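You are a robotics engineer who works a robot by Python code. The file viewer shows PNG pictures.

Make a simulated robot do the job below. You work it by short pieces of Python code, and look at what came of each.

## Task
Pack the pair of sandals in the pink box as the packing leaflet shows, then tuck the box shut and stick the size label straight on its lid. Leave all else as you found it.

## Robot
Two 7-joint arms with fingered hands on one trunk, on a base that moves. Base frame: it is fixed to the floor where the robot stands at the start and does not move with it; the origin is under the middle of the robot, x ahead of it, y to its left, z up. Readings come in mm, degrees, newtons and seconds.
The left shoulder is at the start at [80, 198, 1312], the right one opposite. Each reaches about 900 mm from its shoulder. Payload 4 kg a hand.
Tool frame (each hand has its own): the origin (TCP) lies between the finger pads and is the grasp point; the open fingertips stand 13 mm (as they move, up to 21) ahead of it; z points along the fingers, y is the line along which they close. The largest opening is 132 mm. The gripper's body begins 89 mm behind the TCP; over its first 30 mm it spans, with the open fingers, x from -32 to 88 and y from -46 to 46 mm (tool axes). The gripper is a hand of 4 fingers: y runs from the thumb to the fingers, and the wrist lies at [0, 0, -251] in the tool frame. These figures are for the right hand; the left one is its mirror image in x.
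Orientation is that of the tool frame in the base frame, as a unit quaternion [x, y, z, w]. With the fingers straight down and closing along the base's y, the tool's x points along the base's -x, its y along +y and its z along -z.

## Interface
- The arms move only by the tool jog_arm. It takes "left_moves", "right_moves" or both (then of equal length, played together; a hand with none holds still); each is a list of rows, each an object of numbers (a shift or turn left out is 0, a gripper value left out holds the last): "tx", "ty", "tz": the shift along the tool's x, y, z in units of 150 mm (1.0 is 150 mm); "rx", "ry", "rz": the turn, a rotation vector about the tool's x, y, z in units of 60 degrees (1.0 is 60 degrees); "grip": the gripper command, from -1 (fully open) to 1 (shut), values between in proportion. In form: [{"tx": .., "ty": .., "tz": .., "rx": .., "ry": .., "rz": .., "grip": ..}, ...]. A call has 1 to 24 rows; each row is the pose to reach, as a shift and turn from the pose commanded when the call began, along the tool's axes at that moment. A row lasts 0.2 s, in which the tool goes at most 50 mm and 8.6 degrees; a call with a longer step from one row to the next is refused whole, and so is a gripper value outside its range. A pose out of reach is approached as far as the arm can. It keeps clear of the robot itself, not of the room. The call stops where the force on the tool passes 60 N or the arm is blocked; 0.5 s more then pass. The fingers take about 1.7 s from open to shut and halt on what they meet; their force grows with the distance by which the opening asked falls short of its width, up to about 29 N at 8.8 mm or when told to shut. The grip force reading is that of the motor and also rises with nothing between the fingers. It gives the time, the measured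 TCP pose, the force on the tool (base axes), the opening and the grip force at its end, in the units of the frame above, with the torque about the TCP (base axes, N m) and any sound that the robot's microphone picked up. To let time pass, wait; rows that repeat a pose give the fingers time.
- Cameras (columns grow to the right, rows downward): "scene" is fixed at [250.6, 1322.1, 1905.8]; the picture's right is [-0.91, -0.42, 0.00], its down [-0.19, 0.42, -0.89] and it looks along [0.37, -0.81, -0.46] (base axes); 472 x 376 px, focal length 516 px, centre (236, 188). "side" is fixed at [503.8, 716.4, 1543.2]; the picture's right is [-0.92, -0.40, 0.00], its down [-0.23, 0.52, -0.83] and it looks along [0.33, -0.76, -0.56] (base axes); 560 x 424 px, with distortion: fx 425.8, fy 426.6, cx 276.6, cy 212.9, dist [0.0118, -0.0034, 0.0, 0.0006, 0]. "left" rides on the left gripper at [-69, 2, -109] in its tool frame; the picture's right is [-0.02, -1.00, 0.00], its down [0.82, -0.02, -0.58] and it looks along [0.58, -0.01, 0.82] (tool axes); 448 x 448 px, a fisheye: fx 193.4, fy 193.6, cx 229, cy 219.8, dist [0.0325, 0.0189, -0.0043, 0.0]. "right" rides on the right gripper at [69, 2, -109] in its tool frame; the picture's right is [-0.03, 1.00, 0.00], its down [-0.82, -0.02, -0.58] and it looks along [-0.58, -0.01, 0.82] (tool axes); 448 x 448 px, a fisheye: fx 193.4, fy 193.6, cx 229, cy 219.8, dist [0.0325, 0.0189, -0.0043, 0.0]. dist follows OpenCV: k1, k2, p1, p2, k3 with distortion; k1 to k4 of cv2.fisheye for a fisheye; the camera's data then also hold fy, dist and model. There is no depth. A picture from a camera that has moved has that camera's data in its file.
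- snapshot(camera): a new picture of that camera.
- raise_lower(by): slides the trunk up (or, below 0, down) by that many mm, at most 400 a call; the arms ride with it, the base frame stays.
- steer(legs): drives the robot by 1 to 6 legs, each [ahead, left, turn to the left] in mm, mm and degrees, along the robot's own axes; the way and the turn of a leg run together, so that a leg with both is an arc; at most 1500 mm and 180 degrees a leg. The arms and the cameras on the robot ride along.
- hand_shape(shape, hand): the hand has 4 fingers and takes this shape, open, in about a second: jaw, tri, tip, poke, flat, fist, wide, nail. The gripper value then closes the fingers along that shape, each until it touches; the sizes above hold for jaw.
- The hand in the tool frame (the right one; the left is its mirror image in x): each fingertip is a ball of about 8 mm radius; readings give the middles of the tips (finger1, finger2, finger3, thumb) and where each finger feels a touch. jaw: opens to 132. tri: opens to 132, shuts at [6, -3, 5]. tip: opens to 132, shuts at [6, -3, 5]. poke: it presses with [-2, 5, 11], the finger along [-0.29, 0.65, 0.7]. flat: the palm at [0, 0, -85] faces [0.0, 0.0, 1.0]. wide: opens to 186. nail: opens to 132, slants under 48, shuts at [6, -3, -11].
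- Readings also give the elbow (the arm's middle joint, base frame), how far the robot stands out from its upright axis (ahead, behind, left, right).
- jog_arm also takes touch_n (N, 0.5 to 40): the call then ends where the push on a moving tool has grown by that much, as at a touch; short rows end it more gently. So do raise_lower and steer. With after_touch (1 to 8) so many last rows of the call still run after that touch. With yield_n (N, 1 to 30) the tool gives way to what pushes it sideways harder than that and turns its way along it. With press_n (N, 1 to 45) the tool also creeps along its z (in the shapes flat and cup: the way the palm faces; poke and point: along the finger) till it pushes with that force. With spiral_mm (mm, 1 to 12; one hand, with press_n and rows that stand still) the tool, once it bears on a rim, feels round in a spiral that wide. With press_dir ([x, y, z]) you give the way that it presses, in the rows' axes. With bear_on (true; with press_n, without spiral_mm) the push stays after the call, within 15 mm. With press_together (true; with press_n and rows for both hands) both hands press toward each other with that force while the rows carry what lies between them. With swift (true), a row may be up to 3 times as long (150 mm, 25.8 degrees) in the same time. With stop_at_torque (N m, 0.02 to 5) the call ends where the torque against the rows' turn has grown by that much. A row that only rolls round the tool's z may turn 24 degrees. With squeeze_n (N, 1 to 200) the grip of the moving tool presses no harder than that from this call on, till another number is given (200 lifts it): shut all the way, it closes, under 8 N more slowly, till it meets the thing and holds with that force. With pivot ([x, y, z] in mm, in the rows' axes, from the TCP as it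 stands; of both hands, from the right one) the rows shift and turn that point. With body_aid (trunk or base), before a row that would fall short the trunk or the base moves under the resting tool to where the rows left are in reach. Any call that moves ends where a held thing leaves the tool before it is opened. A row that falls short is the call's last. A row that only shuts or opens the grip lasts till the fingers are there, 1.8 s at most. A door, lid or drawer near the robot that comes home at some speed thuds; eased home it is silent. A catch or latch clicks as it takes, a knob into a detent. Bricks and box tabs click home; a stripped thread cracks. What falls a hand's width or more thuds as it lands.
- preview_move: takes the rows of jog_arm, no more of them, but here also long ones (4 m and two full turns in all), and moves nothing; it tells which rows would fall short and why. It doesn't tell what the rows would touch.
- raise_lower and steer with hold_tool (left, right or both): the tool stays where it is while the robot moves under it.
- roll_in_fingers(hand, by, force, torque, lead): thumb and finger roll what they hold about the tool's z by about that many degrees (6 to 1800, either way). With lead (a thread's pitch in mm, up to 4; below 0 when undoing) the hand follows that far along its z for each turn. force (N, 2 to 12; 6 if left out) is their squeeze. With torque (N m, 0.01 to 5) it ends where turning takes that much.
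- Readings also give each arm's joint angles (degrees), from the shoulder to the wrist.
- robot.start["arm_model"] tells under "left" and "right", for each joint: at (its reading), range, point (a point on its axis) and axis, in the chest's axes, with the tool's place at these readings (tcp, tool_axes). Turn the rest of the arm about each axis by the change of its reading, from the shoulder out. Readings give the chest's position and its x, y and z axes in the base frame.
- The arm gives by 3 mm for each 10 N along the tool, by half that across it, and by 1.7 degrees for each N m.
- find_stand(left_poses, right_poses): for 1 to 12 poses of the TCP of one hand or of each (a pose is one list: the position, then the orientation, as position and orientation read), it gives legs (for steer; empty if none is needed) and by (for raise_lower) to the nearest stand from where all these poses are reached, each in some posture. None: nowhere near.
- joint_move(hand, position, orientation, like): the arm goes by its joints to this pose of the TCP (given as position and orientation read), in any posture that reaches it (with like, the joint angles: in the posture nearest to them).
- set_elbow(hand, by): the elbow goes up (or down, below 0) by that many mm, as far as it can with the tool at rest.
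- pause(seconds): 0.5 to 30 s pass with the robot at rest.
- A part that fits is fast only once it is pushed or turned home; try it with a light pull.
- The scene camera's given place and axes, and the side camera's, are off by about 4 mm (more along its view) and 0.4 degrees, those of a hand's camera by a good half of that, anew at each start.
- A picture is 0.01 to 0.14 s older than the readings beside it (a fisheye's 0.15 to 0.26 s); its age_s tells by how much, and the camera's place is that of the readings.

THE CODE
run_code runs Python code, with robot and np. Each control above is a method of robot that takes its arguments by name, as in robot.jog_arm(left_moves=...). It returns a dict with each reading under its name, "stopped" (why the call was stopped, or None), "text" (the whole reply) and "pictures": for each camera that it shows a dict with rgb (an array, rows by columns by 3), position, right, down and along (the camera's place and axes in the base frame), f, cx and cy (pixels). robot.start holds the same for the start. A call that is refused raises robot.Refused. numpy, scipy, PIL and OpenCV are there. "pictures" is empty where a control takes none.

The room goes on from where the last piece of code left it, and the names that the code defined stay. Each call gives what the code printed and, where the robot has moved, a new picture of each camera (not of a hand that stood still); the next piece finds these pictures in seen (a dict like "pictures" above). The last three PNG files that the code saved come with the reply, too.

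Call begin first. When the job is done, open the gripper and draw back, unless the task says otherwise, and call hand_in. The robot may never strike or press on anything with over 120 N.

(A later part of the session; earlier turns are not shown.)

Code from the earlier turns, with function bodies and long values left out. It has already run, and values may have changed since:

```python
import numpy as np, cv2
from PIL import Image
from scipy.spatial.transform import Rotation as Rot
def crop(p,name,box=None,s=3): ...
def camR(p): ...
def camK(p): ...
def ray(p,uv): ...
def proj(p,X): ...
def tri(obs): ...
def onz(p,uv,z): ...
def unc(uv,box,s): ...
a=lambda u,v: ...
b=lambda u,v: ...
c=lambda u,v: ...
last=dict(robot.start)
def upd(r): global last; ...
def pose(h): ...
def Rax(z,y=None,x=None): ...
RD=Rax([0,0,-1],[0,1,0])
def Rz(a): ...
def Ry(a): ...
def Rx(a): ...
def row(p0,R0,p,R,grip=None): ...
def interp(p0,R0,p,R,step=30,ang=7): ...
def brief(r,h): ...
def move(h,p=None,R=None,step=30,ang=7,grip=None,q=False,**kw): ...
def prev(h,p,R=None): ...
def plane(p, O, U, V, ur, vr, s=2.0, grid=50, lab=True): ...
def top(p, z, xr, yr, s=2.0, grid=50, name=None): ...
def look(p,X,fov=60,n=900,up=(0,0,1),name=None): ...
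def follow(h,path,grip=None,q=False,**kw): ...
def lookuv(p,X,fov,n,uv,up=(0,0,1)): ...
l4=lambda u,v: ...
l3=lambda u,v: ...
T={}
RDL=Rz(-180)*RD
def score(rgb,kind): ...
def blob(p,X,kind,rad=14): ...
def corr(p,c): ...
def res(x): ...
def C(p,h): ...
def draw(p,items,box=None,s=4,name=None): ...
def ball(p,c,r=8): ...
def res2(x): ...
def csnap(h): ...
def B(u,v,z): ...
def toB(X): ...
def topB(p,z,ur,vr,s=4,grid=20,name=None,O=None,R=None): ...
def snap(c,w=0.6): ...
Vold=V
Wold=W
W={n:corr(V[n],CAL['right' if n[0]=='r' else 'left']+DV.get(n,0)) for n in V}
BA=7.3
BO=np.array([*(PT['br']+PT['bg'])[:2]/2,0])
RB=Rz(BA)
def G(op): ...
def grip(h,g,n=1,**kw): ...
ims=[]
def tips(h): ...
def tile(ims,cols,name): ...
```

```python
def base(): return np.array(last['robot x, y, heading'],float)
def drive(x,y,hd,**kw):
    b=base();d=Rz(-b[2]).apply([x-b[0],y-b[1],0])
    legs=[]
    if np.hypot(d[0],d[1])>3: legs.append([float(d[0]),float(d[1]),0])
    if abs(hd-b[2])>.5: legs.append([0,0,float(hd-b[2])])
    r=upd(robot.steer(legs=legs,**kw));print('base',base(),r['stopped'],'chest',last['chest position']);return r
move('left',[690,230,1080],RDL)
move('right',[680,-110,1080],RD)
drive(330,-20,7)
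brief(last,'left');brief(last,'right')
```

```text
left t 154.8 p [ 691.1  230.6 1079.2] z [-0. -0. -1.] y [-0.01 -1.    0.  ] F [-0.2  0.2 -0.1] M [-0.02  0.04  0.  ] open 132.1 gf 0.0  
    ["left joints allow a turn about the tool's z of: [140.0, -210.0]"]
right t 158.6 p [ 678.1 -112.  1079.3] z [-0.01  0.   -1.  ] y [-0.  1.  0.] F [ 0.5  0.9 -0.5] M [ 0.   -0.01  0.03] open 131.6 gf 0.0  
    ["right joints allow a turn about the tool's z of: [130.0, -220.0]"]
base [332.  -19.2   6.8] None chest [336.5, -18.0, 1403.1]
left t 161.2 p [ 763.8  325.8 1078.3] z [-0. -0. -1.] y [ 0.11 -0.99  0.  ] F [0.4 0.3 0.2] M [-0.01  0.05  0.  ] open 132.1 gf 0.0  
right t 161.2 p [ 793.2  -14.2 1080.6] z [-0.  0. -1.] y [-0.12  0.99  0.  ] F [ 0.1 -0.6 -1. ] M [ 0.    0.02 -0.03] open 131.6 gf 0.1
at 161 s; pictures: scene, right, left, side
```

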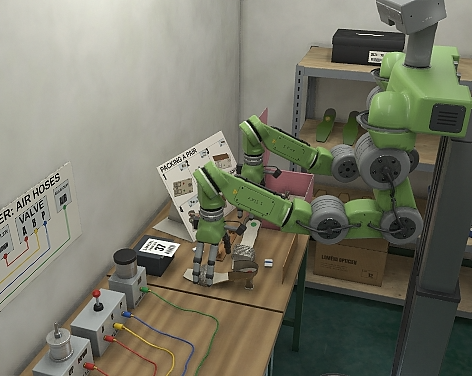

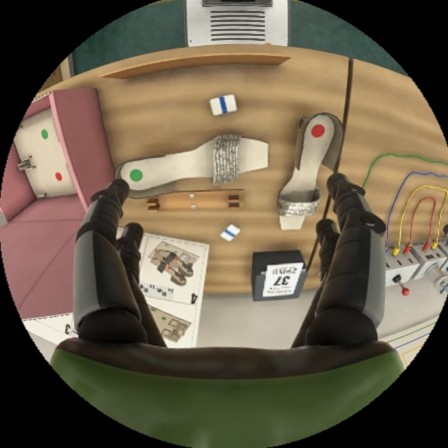

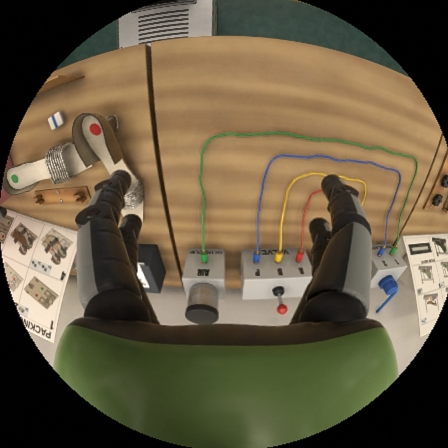

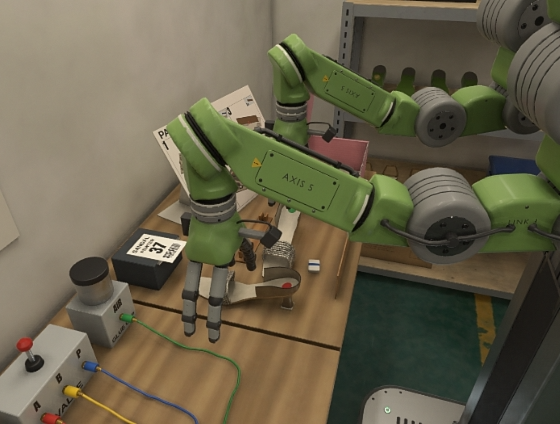

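```python
def trunk(by,**kw):
    r=upd(robot.raise_lower(by=by,**kw));print('trunk',last['chest position'],r['stopped']);return r
def goto(h,p,R=None,tol=1.0,**kw):
    r=move(h,p,R,q=True,**kw)
    for i in range(2):
        if r['stopped'] or 'out of reach' in r['text']: return r
        p1,R1=pose(h)
        if np.linalg.norm(p1-p)<tol and (R is None or (R1.inv()*R).magnitude()<np.radians(.4)):break
        r=move(h,p,R,q=True)
    brief(r,h);return r
trunk(-60)
grip('right',G(40))
Rs2=Rz(-31)*RD
prev('right',[983.4,6.7,863],Rs2)
move('right',[950,10,1000],Rs2,q=True)
goto('right',[983.4,6.7,905],Rs2)
p=csnap('right')
topB(p,860,(-50,50),(-50,50),7,10,'a.png',O=[983.4,6.7],R=Rz(-31))
```

```text
trunk [334.3, -18.7, 1345.6] None
right t 164.8 p [ 792.4  -15.5 1019.8] z [-0.  0. -1.] y [-0.12  0.99  0.  ] F [-0.2 -0.5  0. ] M [-0.01 -0.01 -0.01] open 39.3 gf 0.0  
    ["right joints allow a turn about the tool's z of: [130.0, -210.0]"]
  tips [[17.4, 28.6, 5.5], [-18.4, 27.9, 5.9], [-17.4, -27.5, 4.9], [18.0, -27.5, 5.9]] []
every row is in reach
right fingertips at the last pose, as now bent (base frame): [[982.0, 41.0, 858.0], [1013.0, 23.0, 859.0], [984.0, -25.0, 859.0], [954.0, -7.0, 859.0]]
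right t 169.6 p [983.8   7.2 905.8] z [ 0. -0. -1.] y [ 0.51  0.86 -0.  ] F [-0.4 -0.4  0.6] M [-0.01  0.02 -0.03] open 39.1 gf 0.2  
    ["right joints allow a turn about the tool's z of: [70.0, -280.0]"]
at 170 s; pictures: scene, right, left, side, a.png
```

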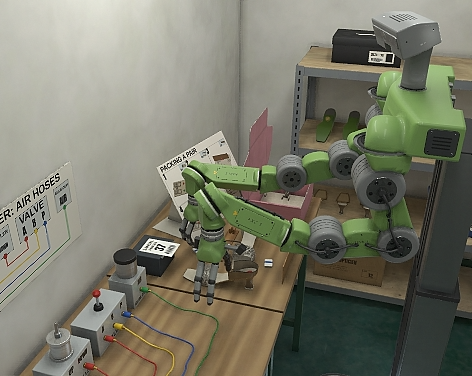

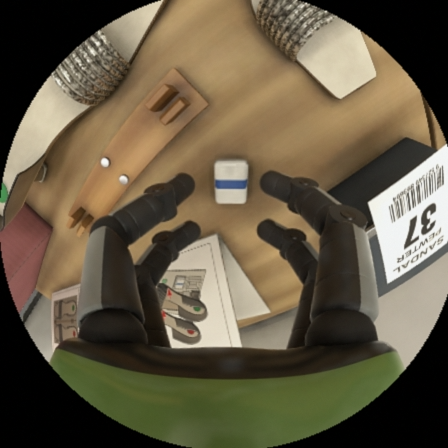

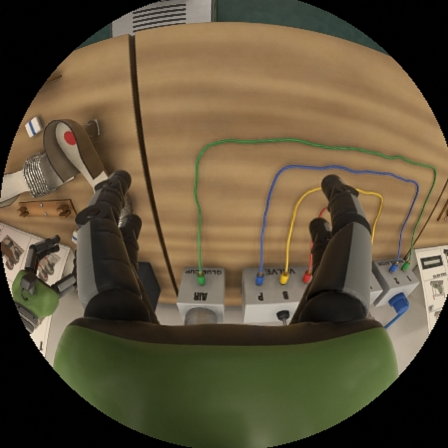

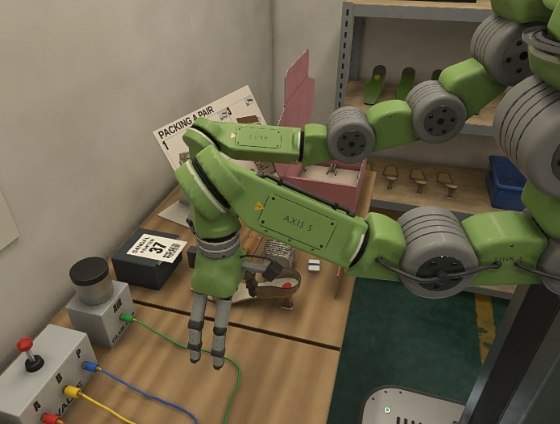

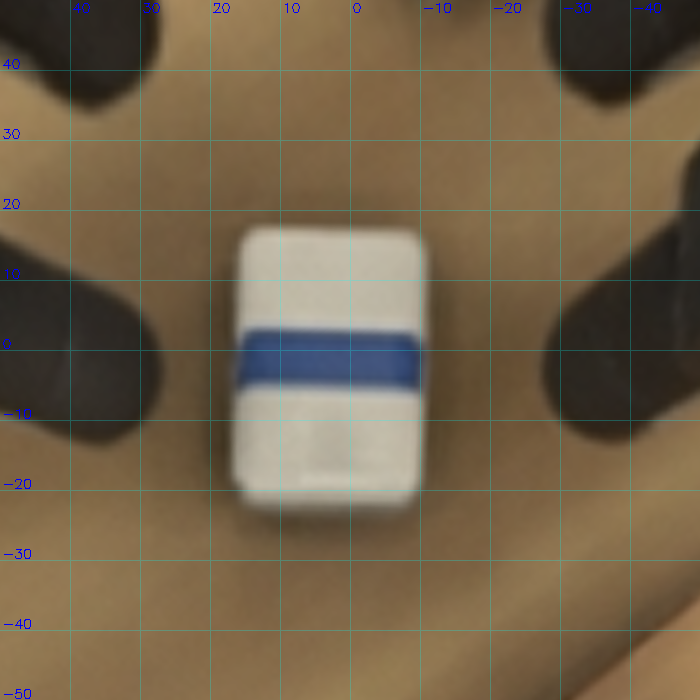

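```python
def fl(u,v,ox=0,oy=0,s=1.6): return (447-((u-ox+.5)/s-.5),447-((v-oy+.5)/s-.5))
Wo={n:C(Vold[n],'left' if n[0]=='l' else 'right') for n in Vold if n[0] in 'lr'}
ps=p
for n,o in dict(BR=[(Wo['l7'],fl(397,399)),(Wo['l8'],fl(1133,323,717)),(ps,(368,201)),(Wo['l9'],fl(309,967,0,717))],BL=[(Wo['l7'],fl(307,404)),(Wo['l8'],fl(1047,326,717)),(Wo['l9'],fl(245,973,0,717))],
  TR=[(Wo['l7'],fl(383,306)),(Wo['l8'],fl(1117,251,717)),(ps,(393,282))],TL=[(Wo['l7'],fl(311,309)),(Wo['l8'],fl(1049,252,717)),(Wo['l9'],fl(258,924,0,717))]).items():
    T['lab'+n],e=tri(o);print(n,T['lab'+n],e)
for n in('labBR','labBL','labTR'):print(Rz(31).apply(T[n]-[983.4,6.7,0]))
```

```text
BR [1002.3    84.25  929.71] [1.82 2.26 1.49 1.83]
BL [996.07 161.91 923.37] [0.61 2.29 1.83]
TR [1106.77  100.65  934.8 ] [5.53 1.03 4.51]
TL [1095.32  174.18  938.57] [4.   4.26 2.06]
[-23.74  76.21 929.71]
[-69.07 139.57 923.37]
[ 57.35 144.07 934.8 ]
at 170 s; pictures: none, as the robot has not moved
```

```python
c2=np.array([983.4,6.7,0])+Rz(-31).apply([-1.3,3.0,0])
Rs2=Rz(-32.3)*RD
grip('right',G(36))
goto('right',[c2[0],c2[1],878],Rs2,step=10)
r=move('right',[c2[0],c2[1],855],Rs2,step=2,touch_n=3)
print(r['text'])
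p=csnap('right')
topB(p,860,(-50,50),(-50,50),7,10,'a.png',O=pose('right')[0],R=Rz(-32.3))
```

```text
right t 170.9 p [983.7   7.2 905.8] z [ 0. -0. -1.] y [ 0.51  0.86 -0.  ] F [0.3 0.1 0.6] M [-0.03 -0.02 -0.02] open 32.5 gf 0.1  
    ["right joints allow a turn about the tool's z of: [70.0, -280.0]"]
  tips [[17.6, 19.3, 3.8], [-18.1, 21.3, 3.9], [-18.4, -21.7, 3.5], [18.3, -22.6, 3.9]] []
right t 172.0 p [984.2   9.1 878.2] z [-0.  0. -1.] y [0.54 0.84 0.  ] F [ 0.4 -0.3  0.9] M [ 0.   -0.02  0.  ] open 35.4 gf 0.1  
    ["right joints allow a turn about the tool's z of: [60.0, -280.0]"]
right t 174.4 p [983.8  11.8 865. ] z [-0.  0. -1.] y [0.54 0.84 0.  ] F [ 0.2 -0.2  0.4] M [-0.04 -0.04  0.01] open 36.1 gf 0.1 STOP: stopped in row 9 (right hand): the force on the tool changed by as much as was asked; the commanded pose now lies on the row's line, as far along as the tool got
    ['right_touch: [-, [-21.2, 24.8, 13.7], -, -]', "right joints allow a turn about the tool's z of: [60.0, -290.0]", "stopped in row 9 (right hand): the force on the tool changed by as much as was asked; the commanded pose now lies on the row's line, as far along as the tool got"]
t: 174.4
left_position: [762.7, 324.7, 1020.0]
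left_orientation: [0.998, 0.057, 0.0, 0.001]
left_ft_force: [-0.2, 0.2, -0.1]
left_moment: [0.01, -0.03, 0.01]
left_opening: 132.1
left_grip_force: 0.0
left_shape: jaw
left_fingertips: [[-17.6, 73.6, 5.6], [18.2, 73.4, 4.3], [18.2, -74.0, 4.8], [-18.2, -74.4, 4.6]]
left_joint angles: [13.5, -22.3, 94.0, 43.7, 66.1, -154.9, -38.0]
left_elbow: [487.7, 220.4, 1173.6]
right_position: [983.8, 11.8, 865.0]
right_orientation: [0.279, 0.96, 0.001, -0.001]
right_ft_force: [0.2, -0.2, 0.4]
right_moment: [-0.04, -0.04, 0.01]
right_opening: 36.1
right_grip_force: 0.1
right_shape: jaw
right_fingertips: [[17.6, 26.4, 5.7], [-17.8, 26.7, 5.1], [-17.8, -26.2, 5.3], [18.9, -25.6, 5.1]]
right_touch: [-, [-21.2, 24.8, 13.7], -, -]
right_joint angles: [-14.6, 47.6, 8.5, 30.7, 147.1, 104.8, 110.9]
right_elbow: [699.5, -101.1, 1171.7]
right joints allow a turn about the tool's z of: [60.0, -290.0]
trunk travel left (down, up): [-757.0, 83.0]
robot x, y, heading: [332.0, -19.2, 6.8]
stands out: [712.0, 275.0, 375.0, 280.0]
chest position: [334.6, -19.0, 1347.6]
chest axes: [[0.9926, 0.1214, -0.0029], [-0.1214, 0.9926, -0.0007], [0.0028, 0.0011, 1.0]]
stopped in row 9 (right hand): the force on the tool changed by as much as was asked; the commanded pose now lies on the row's line, as far along as the tool got
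at 175 s; pictures: scene, right, side, a.png
```

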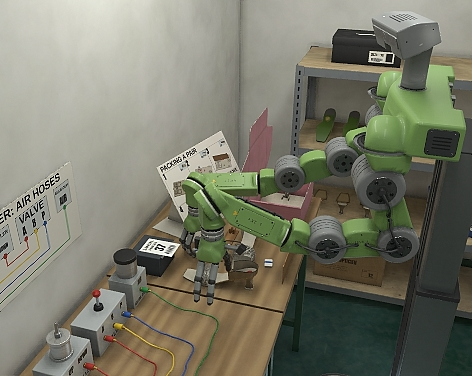

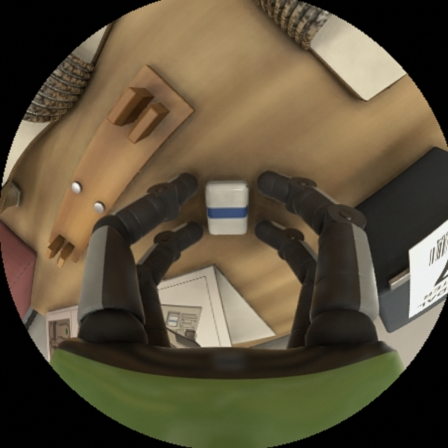

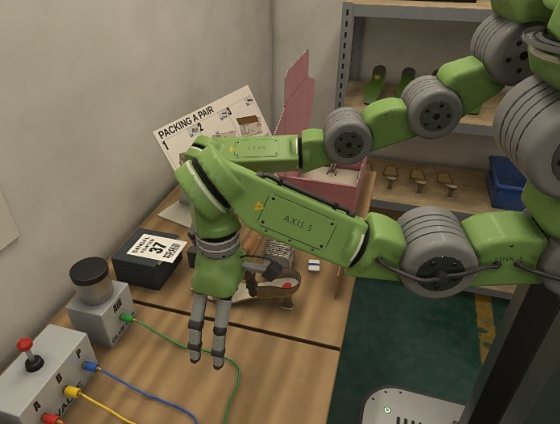

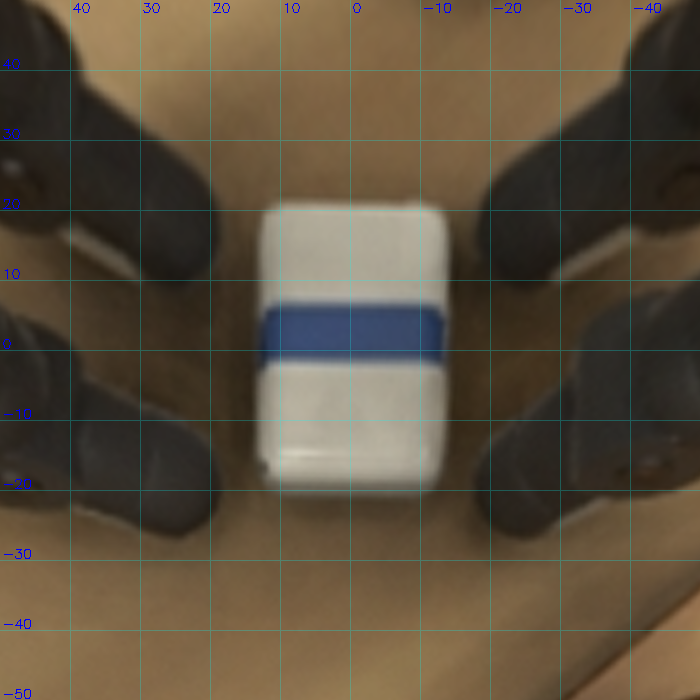

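```python
def rel(h,d=(0,0,0),rot=None,n=1,grip_=None,q=False,**kw):
    # shift in base axes from the commanded pose
    p0,R0=pose(h);R1=R0 if rot is None else rot*R0
    rows=[row(p0,R0,p0+np.array(d,float)*i/n,R0*Rot.from_rotvec((R0.inv()*R1).as_rotvec()*i/n),grip_) for i in range(1,n+1)]
    r=upd(robot.jog_arm(**{h+'_moves':rows},**kw))
    if not q or r['stopped']:brief(r,h)
    return r
rel('right',Rz(-32.3).apply([1,0,0.7]))
grip('right',1,2,squeeze_n=6)
rel('right',[0,0,24],n=4)
p=csnap('right');crop(p,'a.png',(150,140,310,280),6)
```

```text
right t 175.4 p [983.8   8.8 866.5] z [-0.  0. -1.] y [0.54 0.84 0.  ] F [-0.2  0.  -0.8] M [0.03 0.02 0.02] open 35.6 gf 0.1  
    ["right joints allow a turn about the tool's z of: [60.0, -290.0]"]
right t 176.7 p [983.6   8.8 866.2] z [-0.  0. -1.] y [0.54 0.84 0.  ] F [ 1.1 -0.2  1.2] M [-0.04  0.    0.  ] open 23.3 gf 5.8  
    ['right_touch: [[19.0, 15.0, 5.2], [-17.7, 14.1, 4.9], [-18.9, -13.8, 5.1], [17.8, -12.8, 5.2]]', "right joints allow a turn about the tool's z of: [60.0, -290.0]"]
  tips [[17.7, 21.0, 5.8], [-18.2, 18.8, 4.7], [-17.6, -20.2, 5.6], [17.9, -19.1, 5.0]] [('right_touch', [[19.0, 15.0, 5.2], [-17.7, 14.1, 4.9], [-18.9, -13.8, 5.1], [17.8, -12.8, 5.2]])]
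right t 178.0 p [983.6   9.5 889.6] z [-0.  0. -1.] y [0.53 0.85 0.  ] F [ 0.   0.3 -0.1] M [-0.02  0.02  0.01] open 23.3 gf 6.3  
    ['right_touch: [[19.3, 15.4, 5.2], [-18.6, 14.1, 4.9], [-19.6, -14.0, 5.2], [18.2, -13.1, 4.6]]', "right joints allow a turn about the tool's z of: [60.0, -280.0]"]
at 179 s; pictures: scene, right, side, a.png
```

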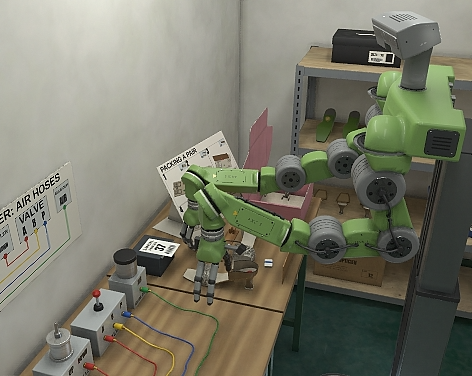

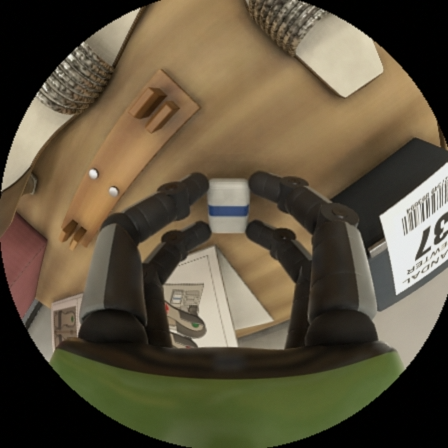

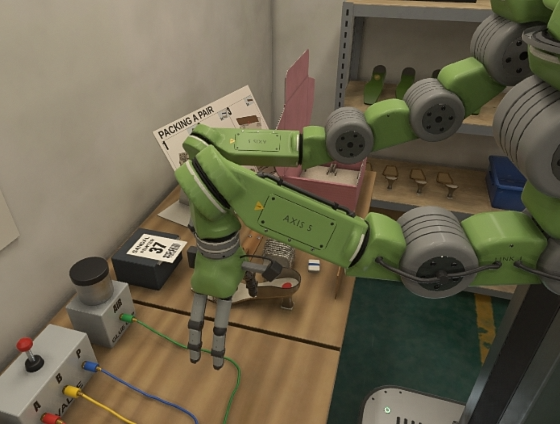

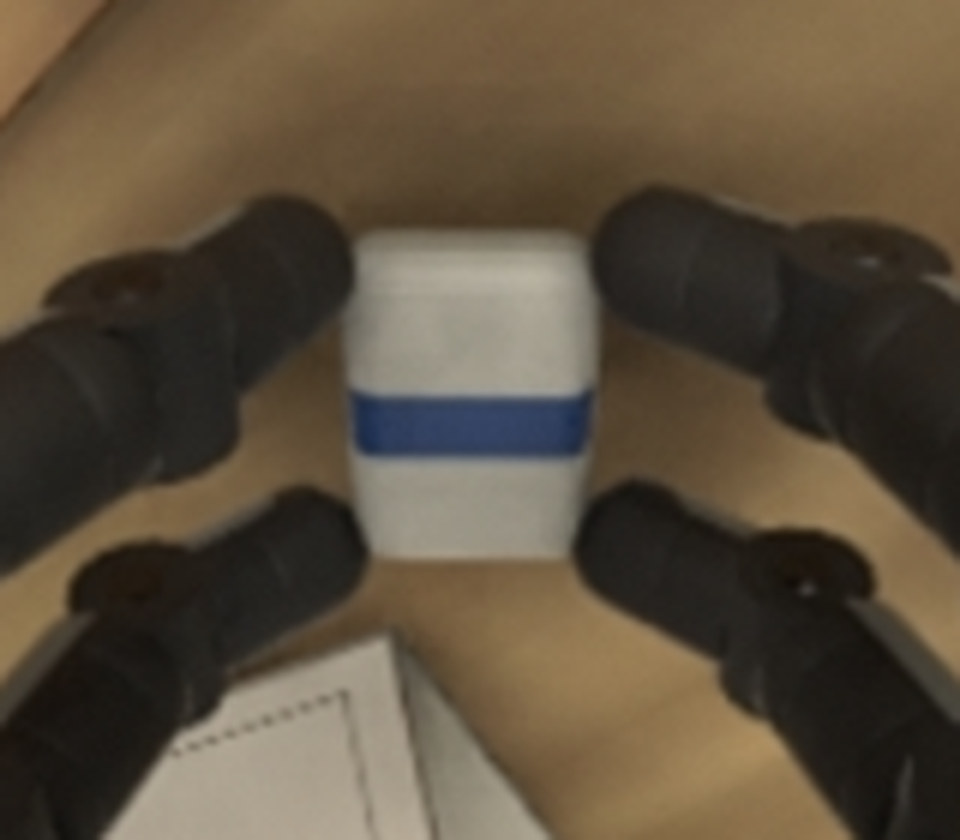

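```python
RBD=RB*RD
def reg(p,verbose=True,z=857.3):
    # locate the insert by its two dots
    global BO,RB,BA,RBD
    a_=blob(p,B(49.85,0,z),'r',15);b_=blob(p,B(-49.85,0,z),'g',15)
    if not a_ or not b_: print('dots not found',a_,b_);return
    A=onz(p,a_[1:3],z);Bq=onz(p,b_[1:3],z);d=A-Bq
    print('mid shift',toB((A+Bq)/2)[:2],'yaw',np.degrees(np.arctan2(d[1],d[0])),'len',np.linalg.norm(d),a_[3],b_[3])
    return (A+Bq)/2,np.degrees(np.arctan2(d[1],d[0]))
move('right',[975,9,1000],Rs2,q=True,step=20)
move('right',[800,-40,1020],RBD,q=True)
move('right',[790,-330,1020],RBD)
goto('right',B(20,55,985),RBD)
p=csnap('right');m=reg(p)
topB(p,857.3,(-110,110),(-140,160),4,name='a.png')
```

```text
right t 185.3 p [ 791.3 -331.2 1019.2] z [-0.  0. -1.] y [-0.13  0.99  0.  ] F [0.1 0.3 0.4] M [ 0.02 -0.02  0.02] open 23.3 gf 5.5  
    ['right_touch: [[19.0, 15.4, 5.0], [-18.0, 13.9, 5.1], [-19.0, -14.3, 4.7], [18.4, -13.6, 5.8]]', "right joints allow a turn about the tool's z of: [180.0, -170.0]"]
right t 188.5 p [ 833.3 -339.8  984.5] z [ 0.  0. -1.] y [-0.13  0.99  0.  ] F [ 0.1 -0.3 -0.9] M [-0.01  0.    0.02] open 23.3 gf 6.3  
    ['right_touch: [[18.4, 14.4, 5.2], [-18.1, 14.0, 5.4], [-19.2, -13.8, 5.6], [18.0, -13.3, 4.7]]', "right joints allow a turn about the tool's z of: [180.0, -180.0]"]
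mid shift [-1.68 -2.54] yaw 5.222008557209757 len 93.81228265839069 32 256
at 189 s; pictures: scene, right, side, a.png
```

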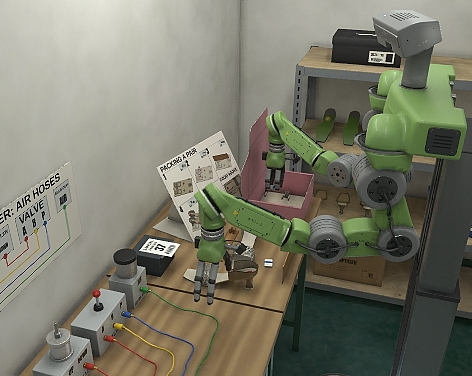

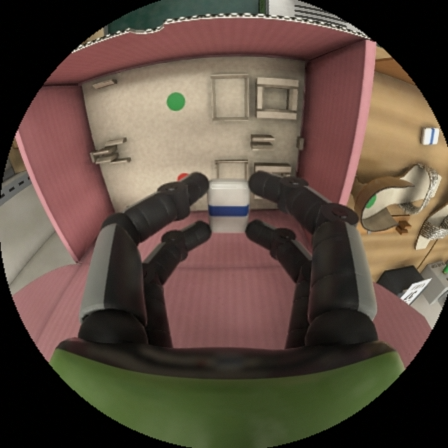

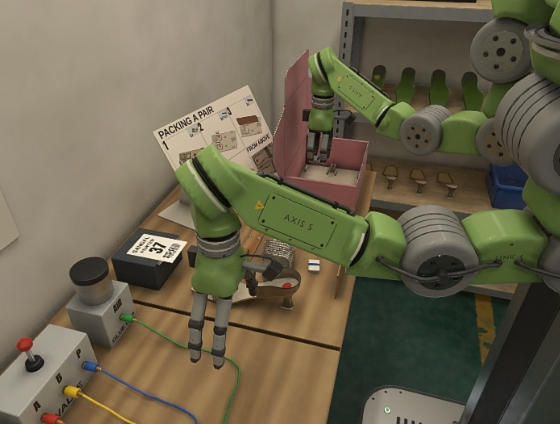

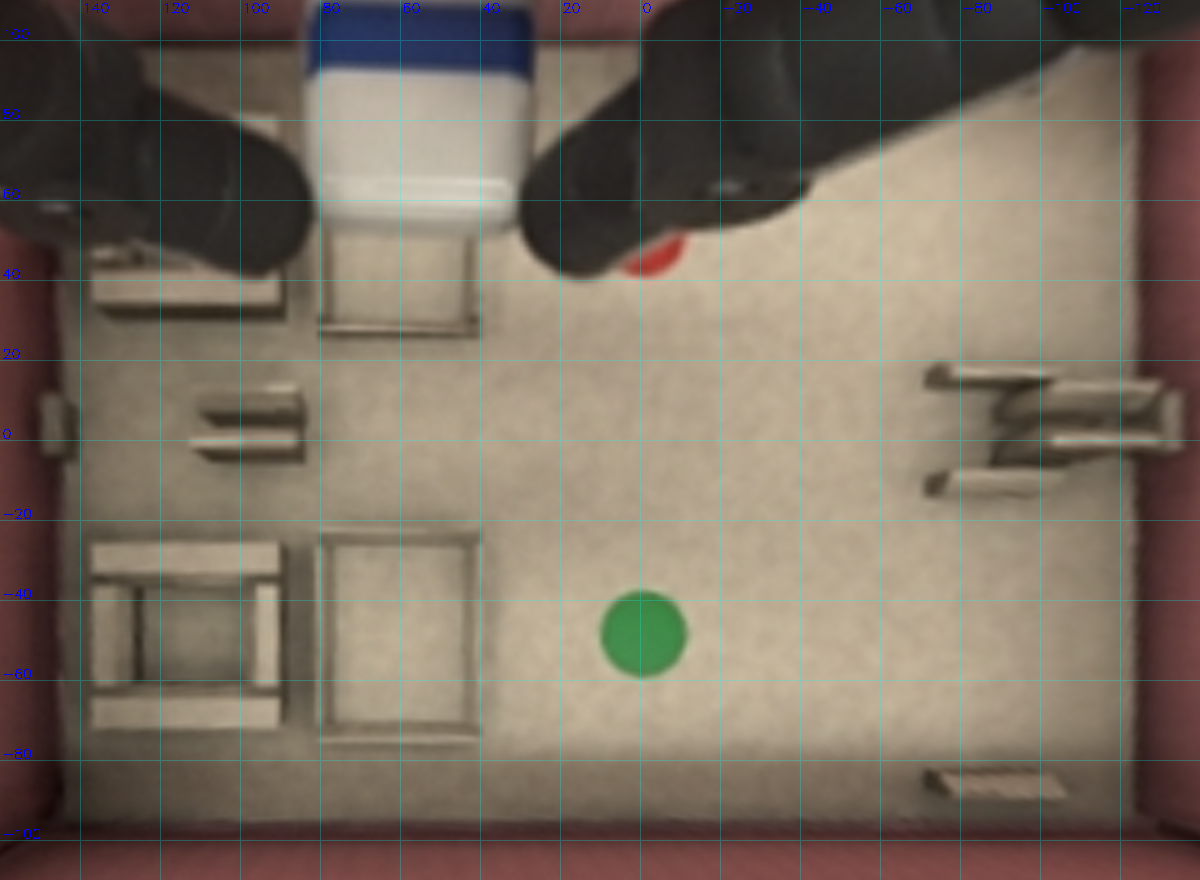

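```python
BO=BO+RB.apply([1.3,-0.4,0])
Rp=RB*Ry(-4)*Rx(5)*RD
print(RB.inv().apply(Rp.apply([0,0,1])))
def tcp_for(X,R,off): return np.array(X)-R.apply(off)
goto('right',tcp_for(B(50,60.7,885),Rp,[0,0.3,10]),Rp,step=15)
p=csnap('right')
topB(p,857.3,(0,110),(10,120),7,10,name='a.png')
crop(snap('side',0),'b.png',(230,20,400,220),5)
```

```text
[ 0.07  0.09 -0.99]
right t 190.8 p [ 863.7 -332.7  895.2] z [ 0.06  0.1  -0.99] y [-0.13  0.99  0.09] F [-0.5  0.2 -0.7] M [-0.02 -0.02  0.01] open 23.3 gf 6.2  
    ['right_touch: [[18.9, 14.8, 5.0], [-18.7, 13.8, 5.4], [-19.8, -14.0, 4.7], [18.7, -12.6, 4.6]]', "right joints allow a turn about the tool's z of: [160.0, -200.0]"]
at 191 s; pictures: scene, right, side, a.png, b.png
```

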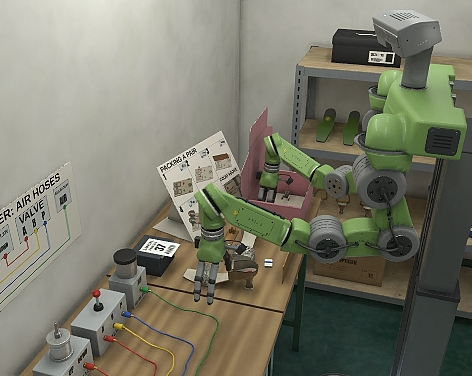

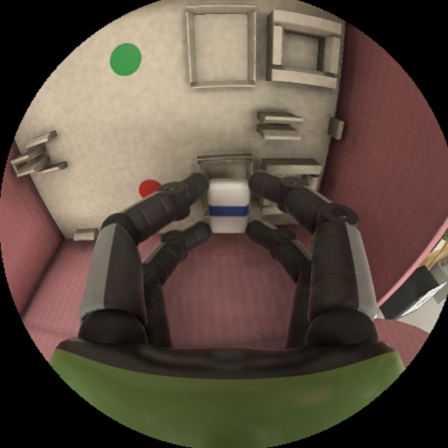

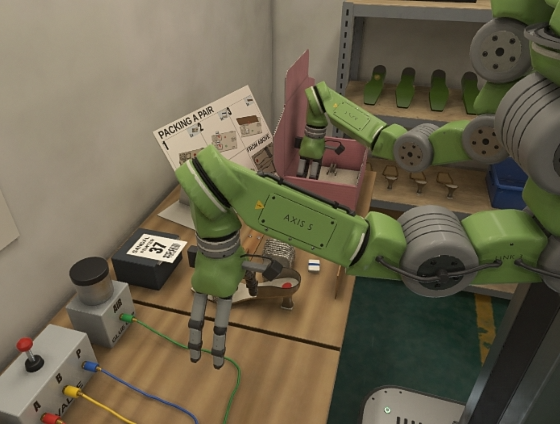

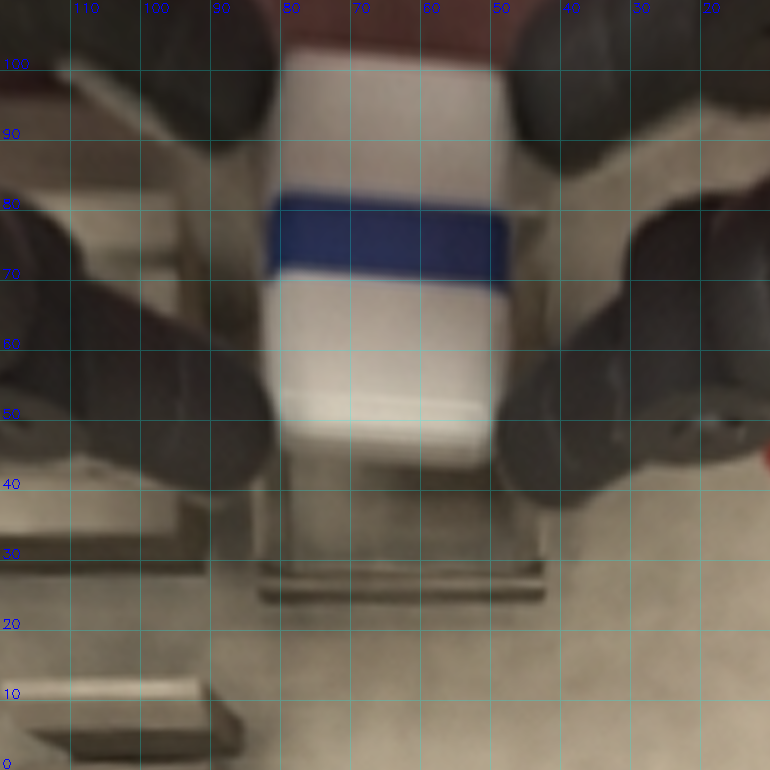

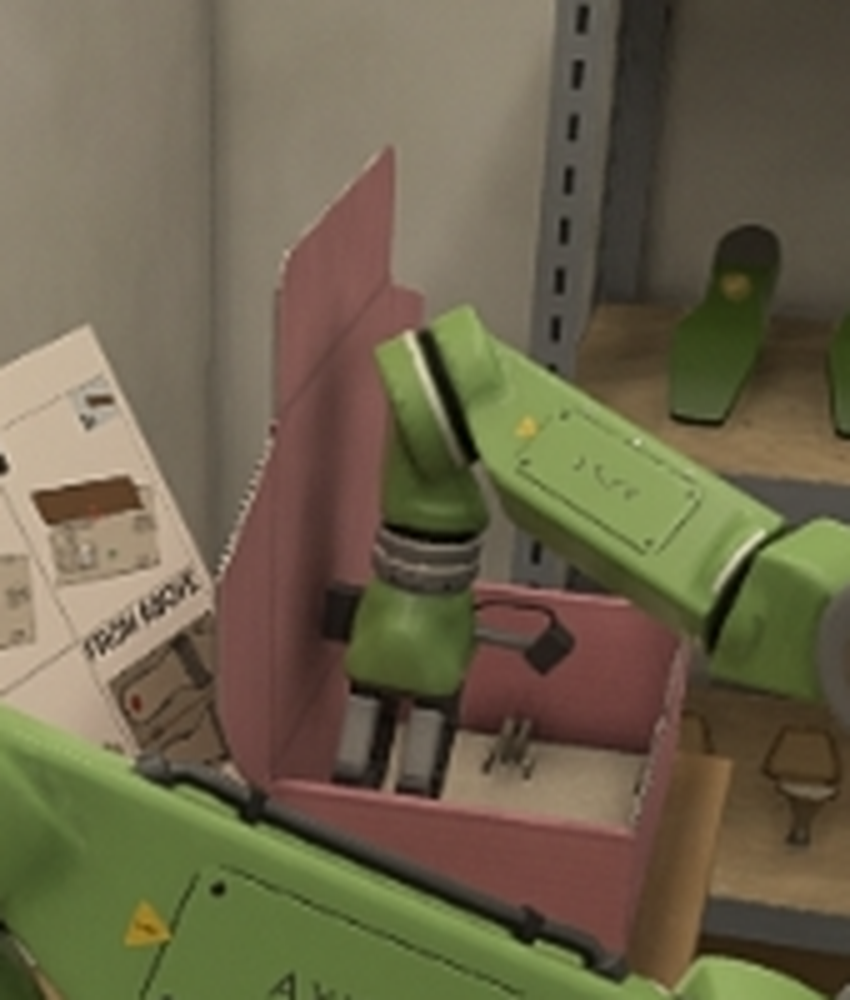

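```python
rel('right',RB.apply([-1.5,1.2,-10]),n=2,q=True)
r=rel('right',[0,0,-14],n=10,touch_n=1.5)
p=csnap('right');crop(p,'a.png',(150,110,310,280),6)
print(toB(pose('right')[0]+pose('right')[1].apply([0,0.3,15])))
```

```text
right t 193.7 p [ 862.  -330.6  879.8] z [ 0.06  0.09 -0.99] y [-0.13  0.99  0.09] F [0.9 0.4 0.2] M [0.02 0.01 0.01] open 24.0 gf 6.4 STOP: stopped in row 5 (right hand): the force on the tool changed by as much as was asked; the commanded pose now lies on the row's line, as far along as the tool got
    ['right_touch: [[19.7, 15.1, 4.7], [-17.8, 13.8, 5.6], [-19.5, -13.3, 4.3], [18.0, -13.2, 4.4]]', "right joints allow a turn about the tool's z of: [160.0, -200.0]", "stopped in row 5 (right hand): the force on the tool changed by as much as was asked; the commanded pose now lies on the row's line, as far along as the tool got"]
[ 49.57  63.49 864.92]
at 194 s; pictures: scene, right, side, a.png
```

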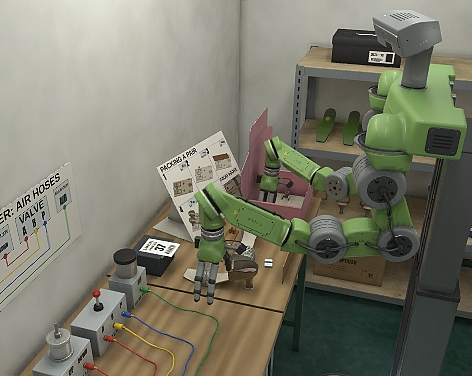

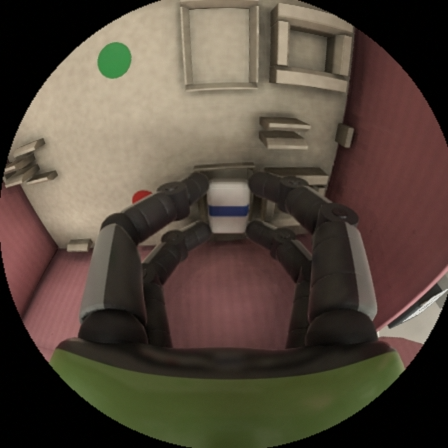

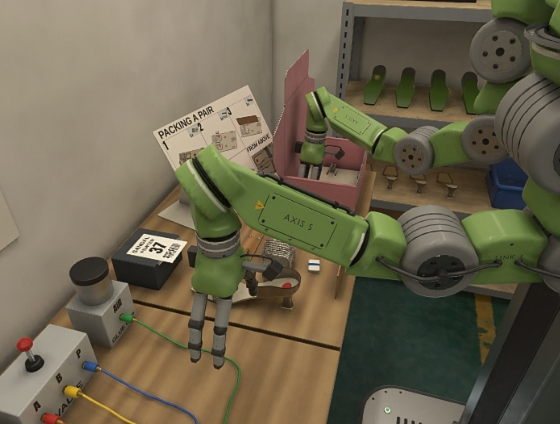

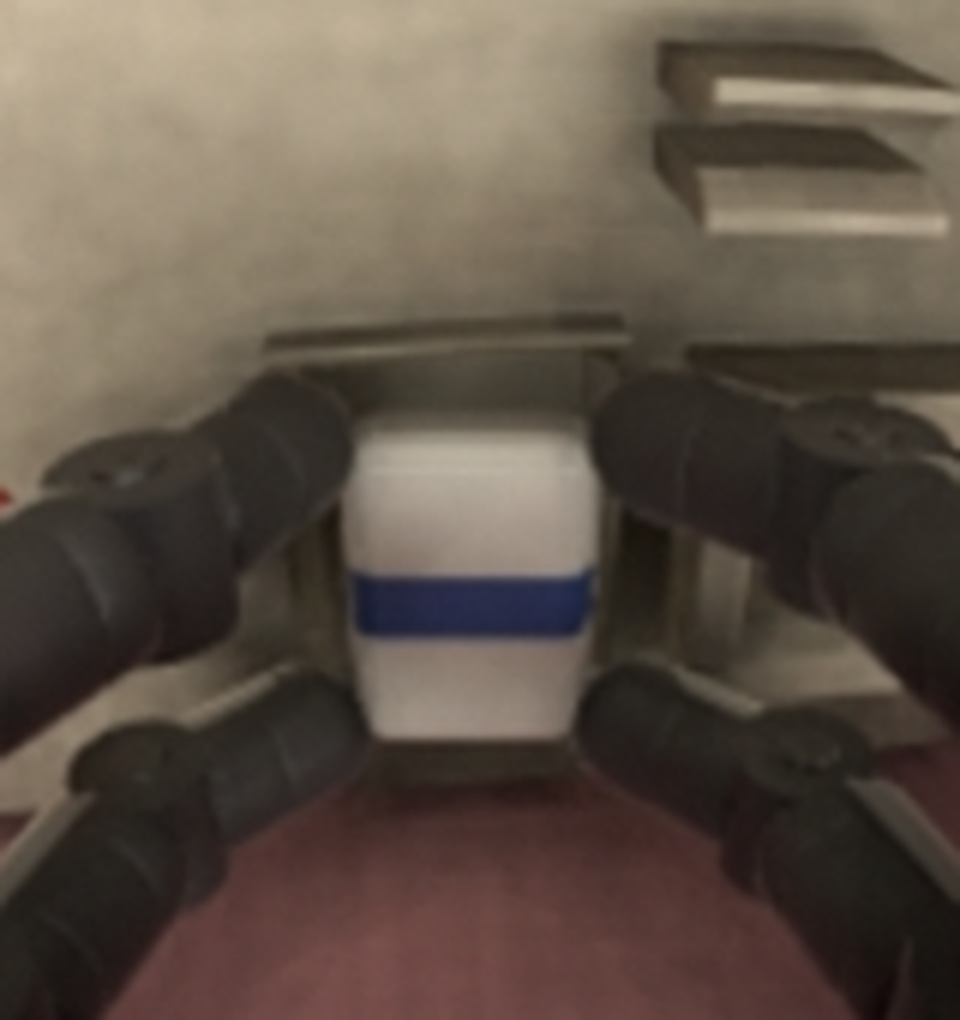

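```python
rel('right',RB.apply([0,-1.6,0]),q=True)
r=rel('right',[0,0,-7],n=7,touch_n=2.5)
print(toB(pose('right')[0]+pose('right')[1].apply([0,0.3,15])))
rel('right',[0,0,1],q=True)
grip('right',G(31),2)
rel('right',RB.apply([-3,0,30]),n=4)
p=csnap('right')
topB(p,862,(0,110),(10,120),7,10,name='a.png')
```

```text
right t 196.3 p [ 862.2 -334.1  878.6] z [ 0.06  0.09 -0.99] y [-0.13  0.99  0.09] F [0.3 0.5 0.2] M [ 0.    0.03 -0.01] open 23.8 gf 5.8 STOP: stopped in row 5 (right hand): the force on the tool changed by as much as was asked; the commanded pose now lies on the row's line, as far along as the tool got
    ['right_touch: [[19.9, 15.2, 4.7], [-18.4, 13.3, 5.2], [-19.3, -14.0, 4.6], [18.0, -14.3, 6.1]]', "right joints allow a turn about the tool's z of: [160.0, -200.0]", "stopped in row 5 (right hand): the force on the tool changed by as much as was asked; the commanded pose now lies on the row's line, as far along as the tool got"]
[ 49.32  60.   863.72]
right t 198.0 p [ 861.9 -332.7  880. ] z [ 0.06  0.09 -0.99] y [-0.13  0.99  0.09] F [-0.5 -0.6 -1.8] M [-0.04 -0.03 -0.02] open 29.9 gf 0.2  
    ['right_touch: [[20.0, 29.8, 10.0], -, -, -]', "right joints allow a turn about the tool's z of: [160.0, -200.0]"]
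  tips [[18.0, 24.5, 5.1], [-17.7, 22.8, 4.2], [-18.6, -22.3, 4.9], [17.2, -23.8, 5.1]] [('right_touch', [[20.0, 29.8, 10.0], None, None, None])]
right t 199.4 p [ 858.1 -332.8  908.5] z [ 0.06  0.09 -0.99] y [-0.13  0.99  0.09] F [-0.1  0.1 -0.3] M [ 0.05 -0.02  0.01] open 30.8 gf 0.0  
    ["right joints allow a turn about the tool's z of: [170.0, -200.0]"]
at 200 s; pictures: scene, right, side, a.png
```

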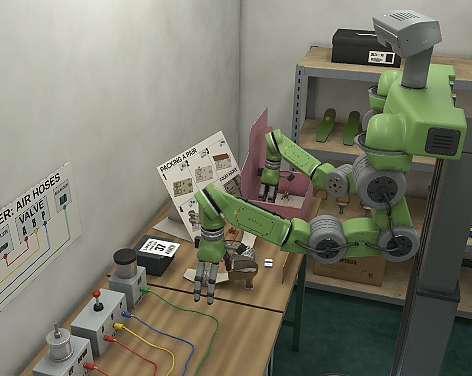

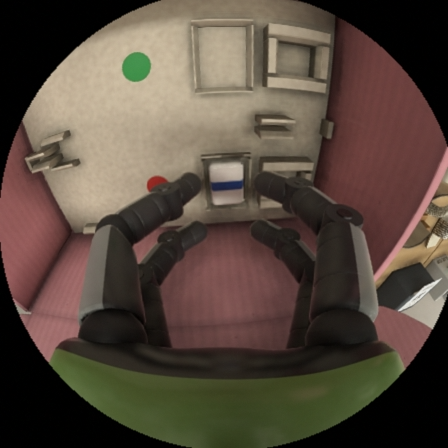

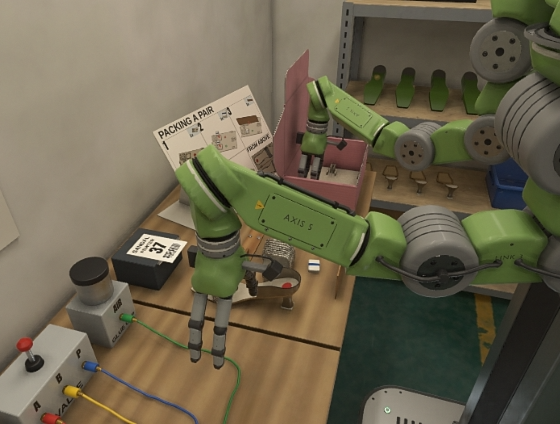

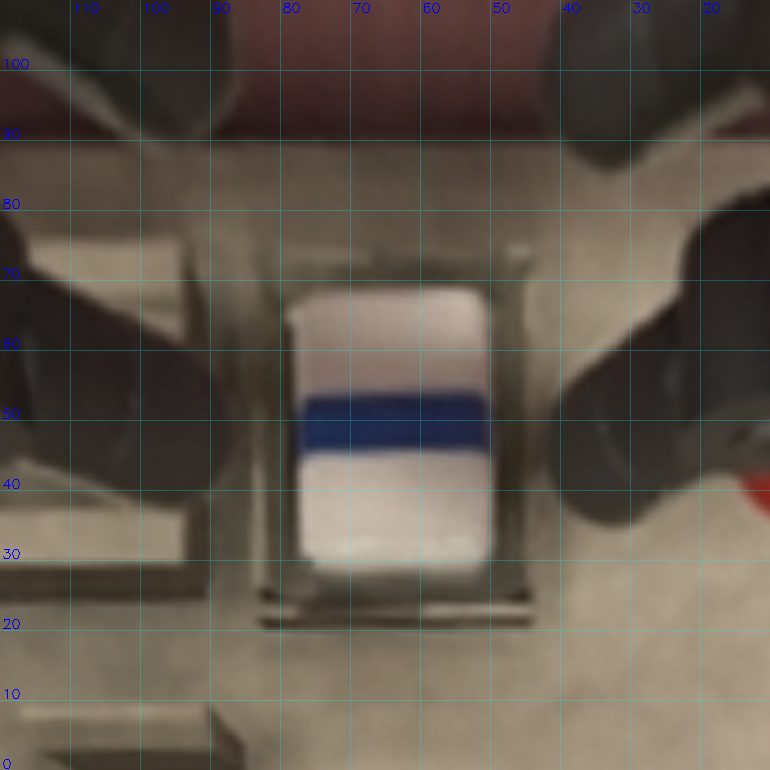

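```python
move('right',B(10,40,1020),RBD,q=True)
goto('right',B(-10,0,1020),RBD)
p=csnap('right');m=reg(p);RV={'a':p}
Rdv=Rz(7.3-90)*RDL
prev('left',[674,-75,1000],Rdv)
move('left',[720,120,1030],Rz(-40)*RDL,q=True)
goto('left',[710,-60,1020],Rdv)
LV_={};LV_['a']=csnap('left')
goto('left',[640,-60,1020],Rdv)
LV_['b']=csnap('left')
tile([cv2.resize(LV_[k]['rgb'][:300,100:360],None,fx=3,fy=3,interpolation=cv2.INTER_CUBIC) for k in 'ab'],2,'a.png')
```

```text
right t 202.1 p [ 811.6 -398.8 1020. ] z [ 0.  0. -1.] y [-0.13  0.99  0.  ] F [ 0.3 -0.3  0.6] M [-0.02  0.    0.01] open 30.8 gf 0.0  
    ["right joints allow a turn about the tool's z of: [190.0, -170.0]"]
mid shift [0.51 1.73] yaw 7.50719046355907 len 99.9736668152456 129 192
every row is in reach
left fingertips at the last pose, as now bent (base frame): [[597.0, -65.0, 996.0], [601.0, -101.0, 996.0], [748.0, -82.0, 995.0], [743.0, -47.0, 995.0]]
left t 204.4 p [ 741.5  228.2 1024.3] z [-0. -0. -1.] y [-0.27 -0.96  0.  ] F [-0.6  0.5  0.1] M [ 0.01 -0.02 -0.02] open 132.1 gf 0.1  
    ['left hand out of reach, approached as far as the arm can: row 4 (row 4: joint 3, 6 at its end (1 is at the shoulder); short by 21.0 mm and 4.0 degrees)', "left joints allow a turn about the tool's z of: [130.0, -210.0]"]
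left t 208.2 p [ 710.6  -60.4 1018.9] z [-0. -0. -1.] y [-0.99 -0.12  0.  ] F [ 0.6 -0.3 -0.7] M [-0.02  0.    0.04] open 132.1 gf 0.2  
    ["left joints allow a turn about the tool's z of: [110.0, -240.0]"]
left t 210.6 p [ 639.6  -60.4 1019.7] z [ 0.  0. -1.] y [-0.99 -0.13 -0.  ] F [-0.7  0.1 -0.2] M [ 0.02 -0.01  0.05] open 132.1 gf 0.0  
    ["left joints allow a turn about the tool's z of: [110.0, -220.0]"]
at 211 s; pictures: scene, right, left, side, a.png
```

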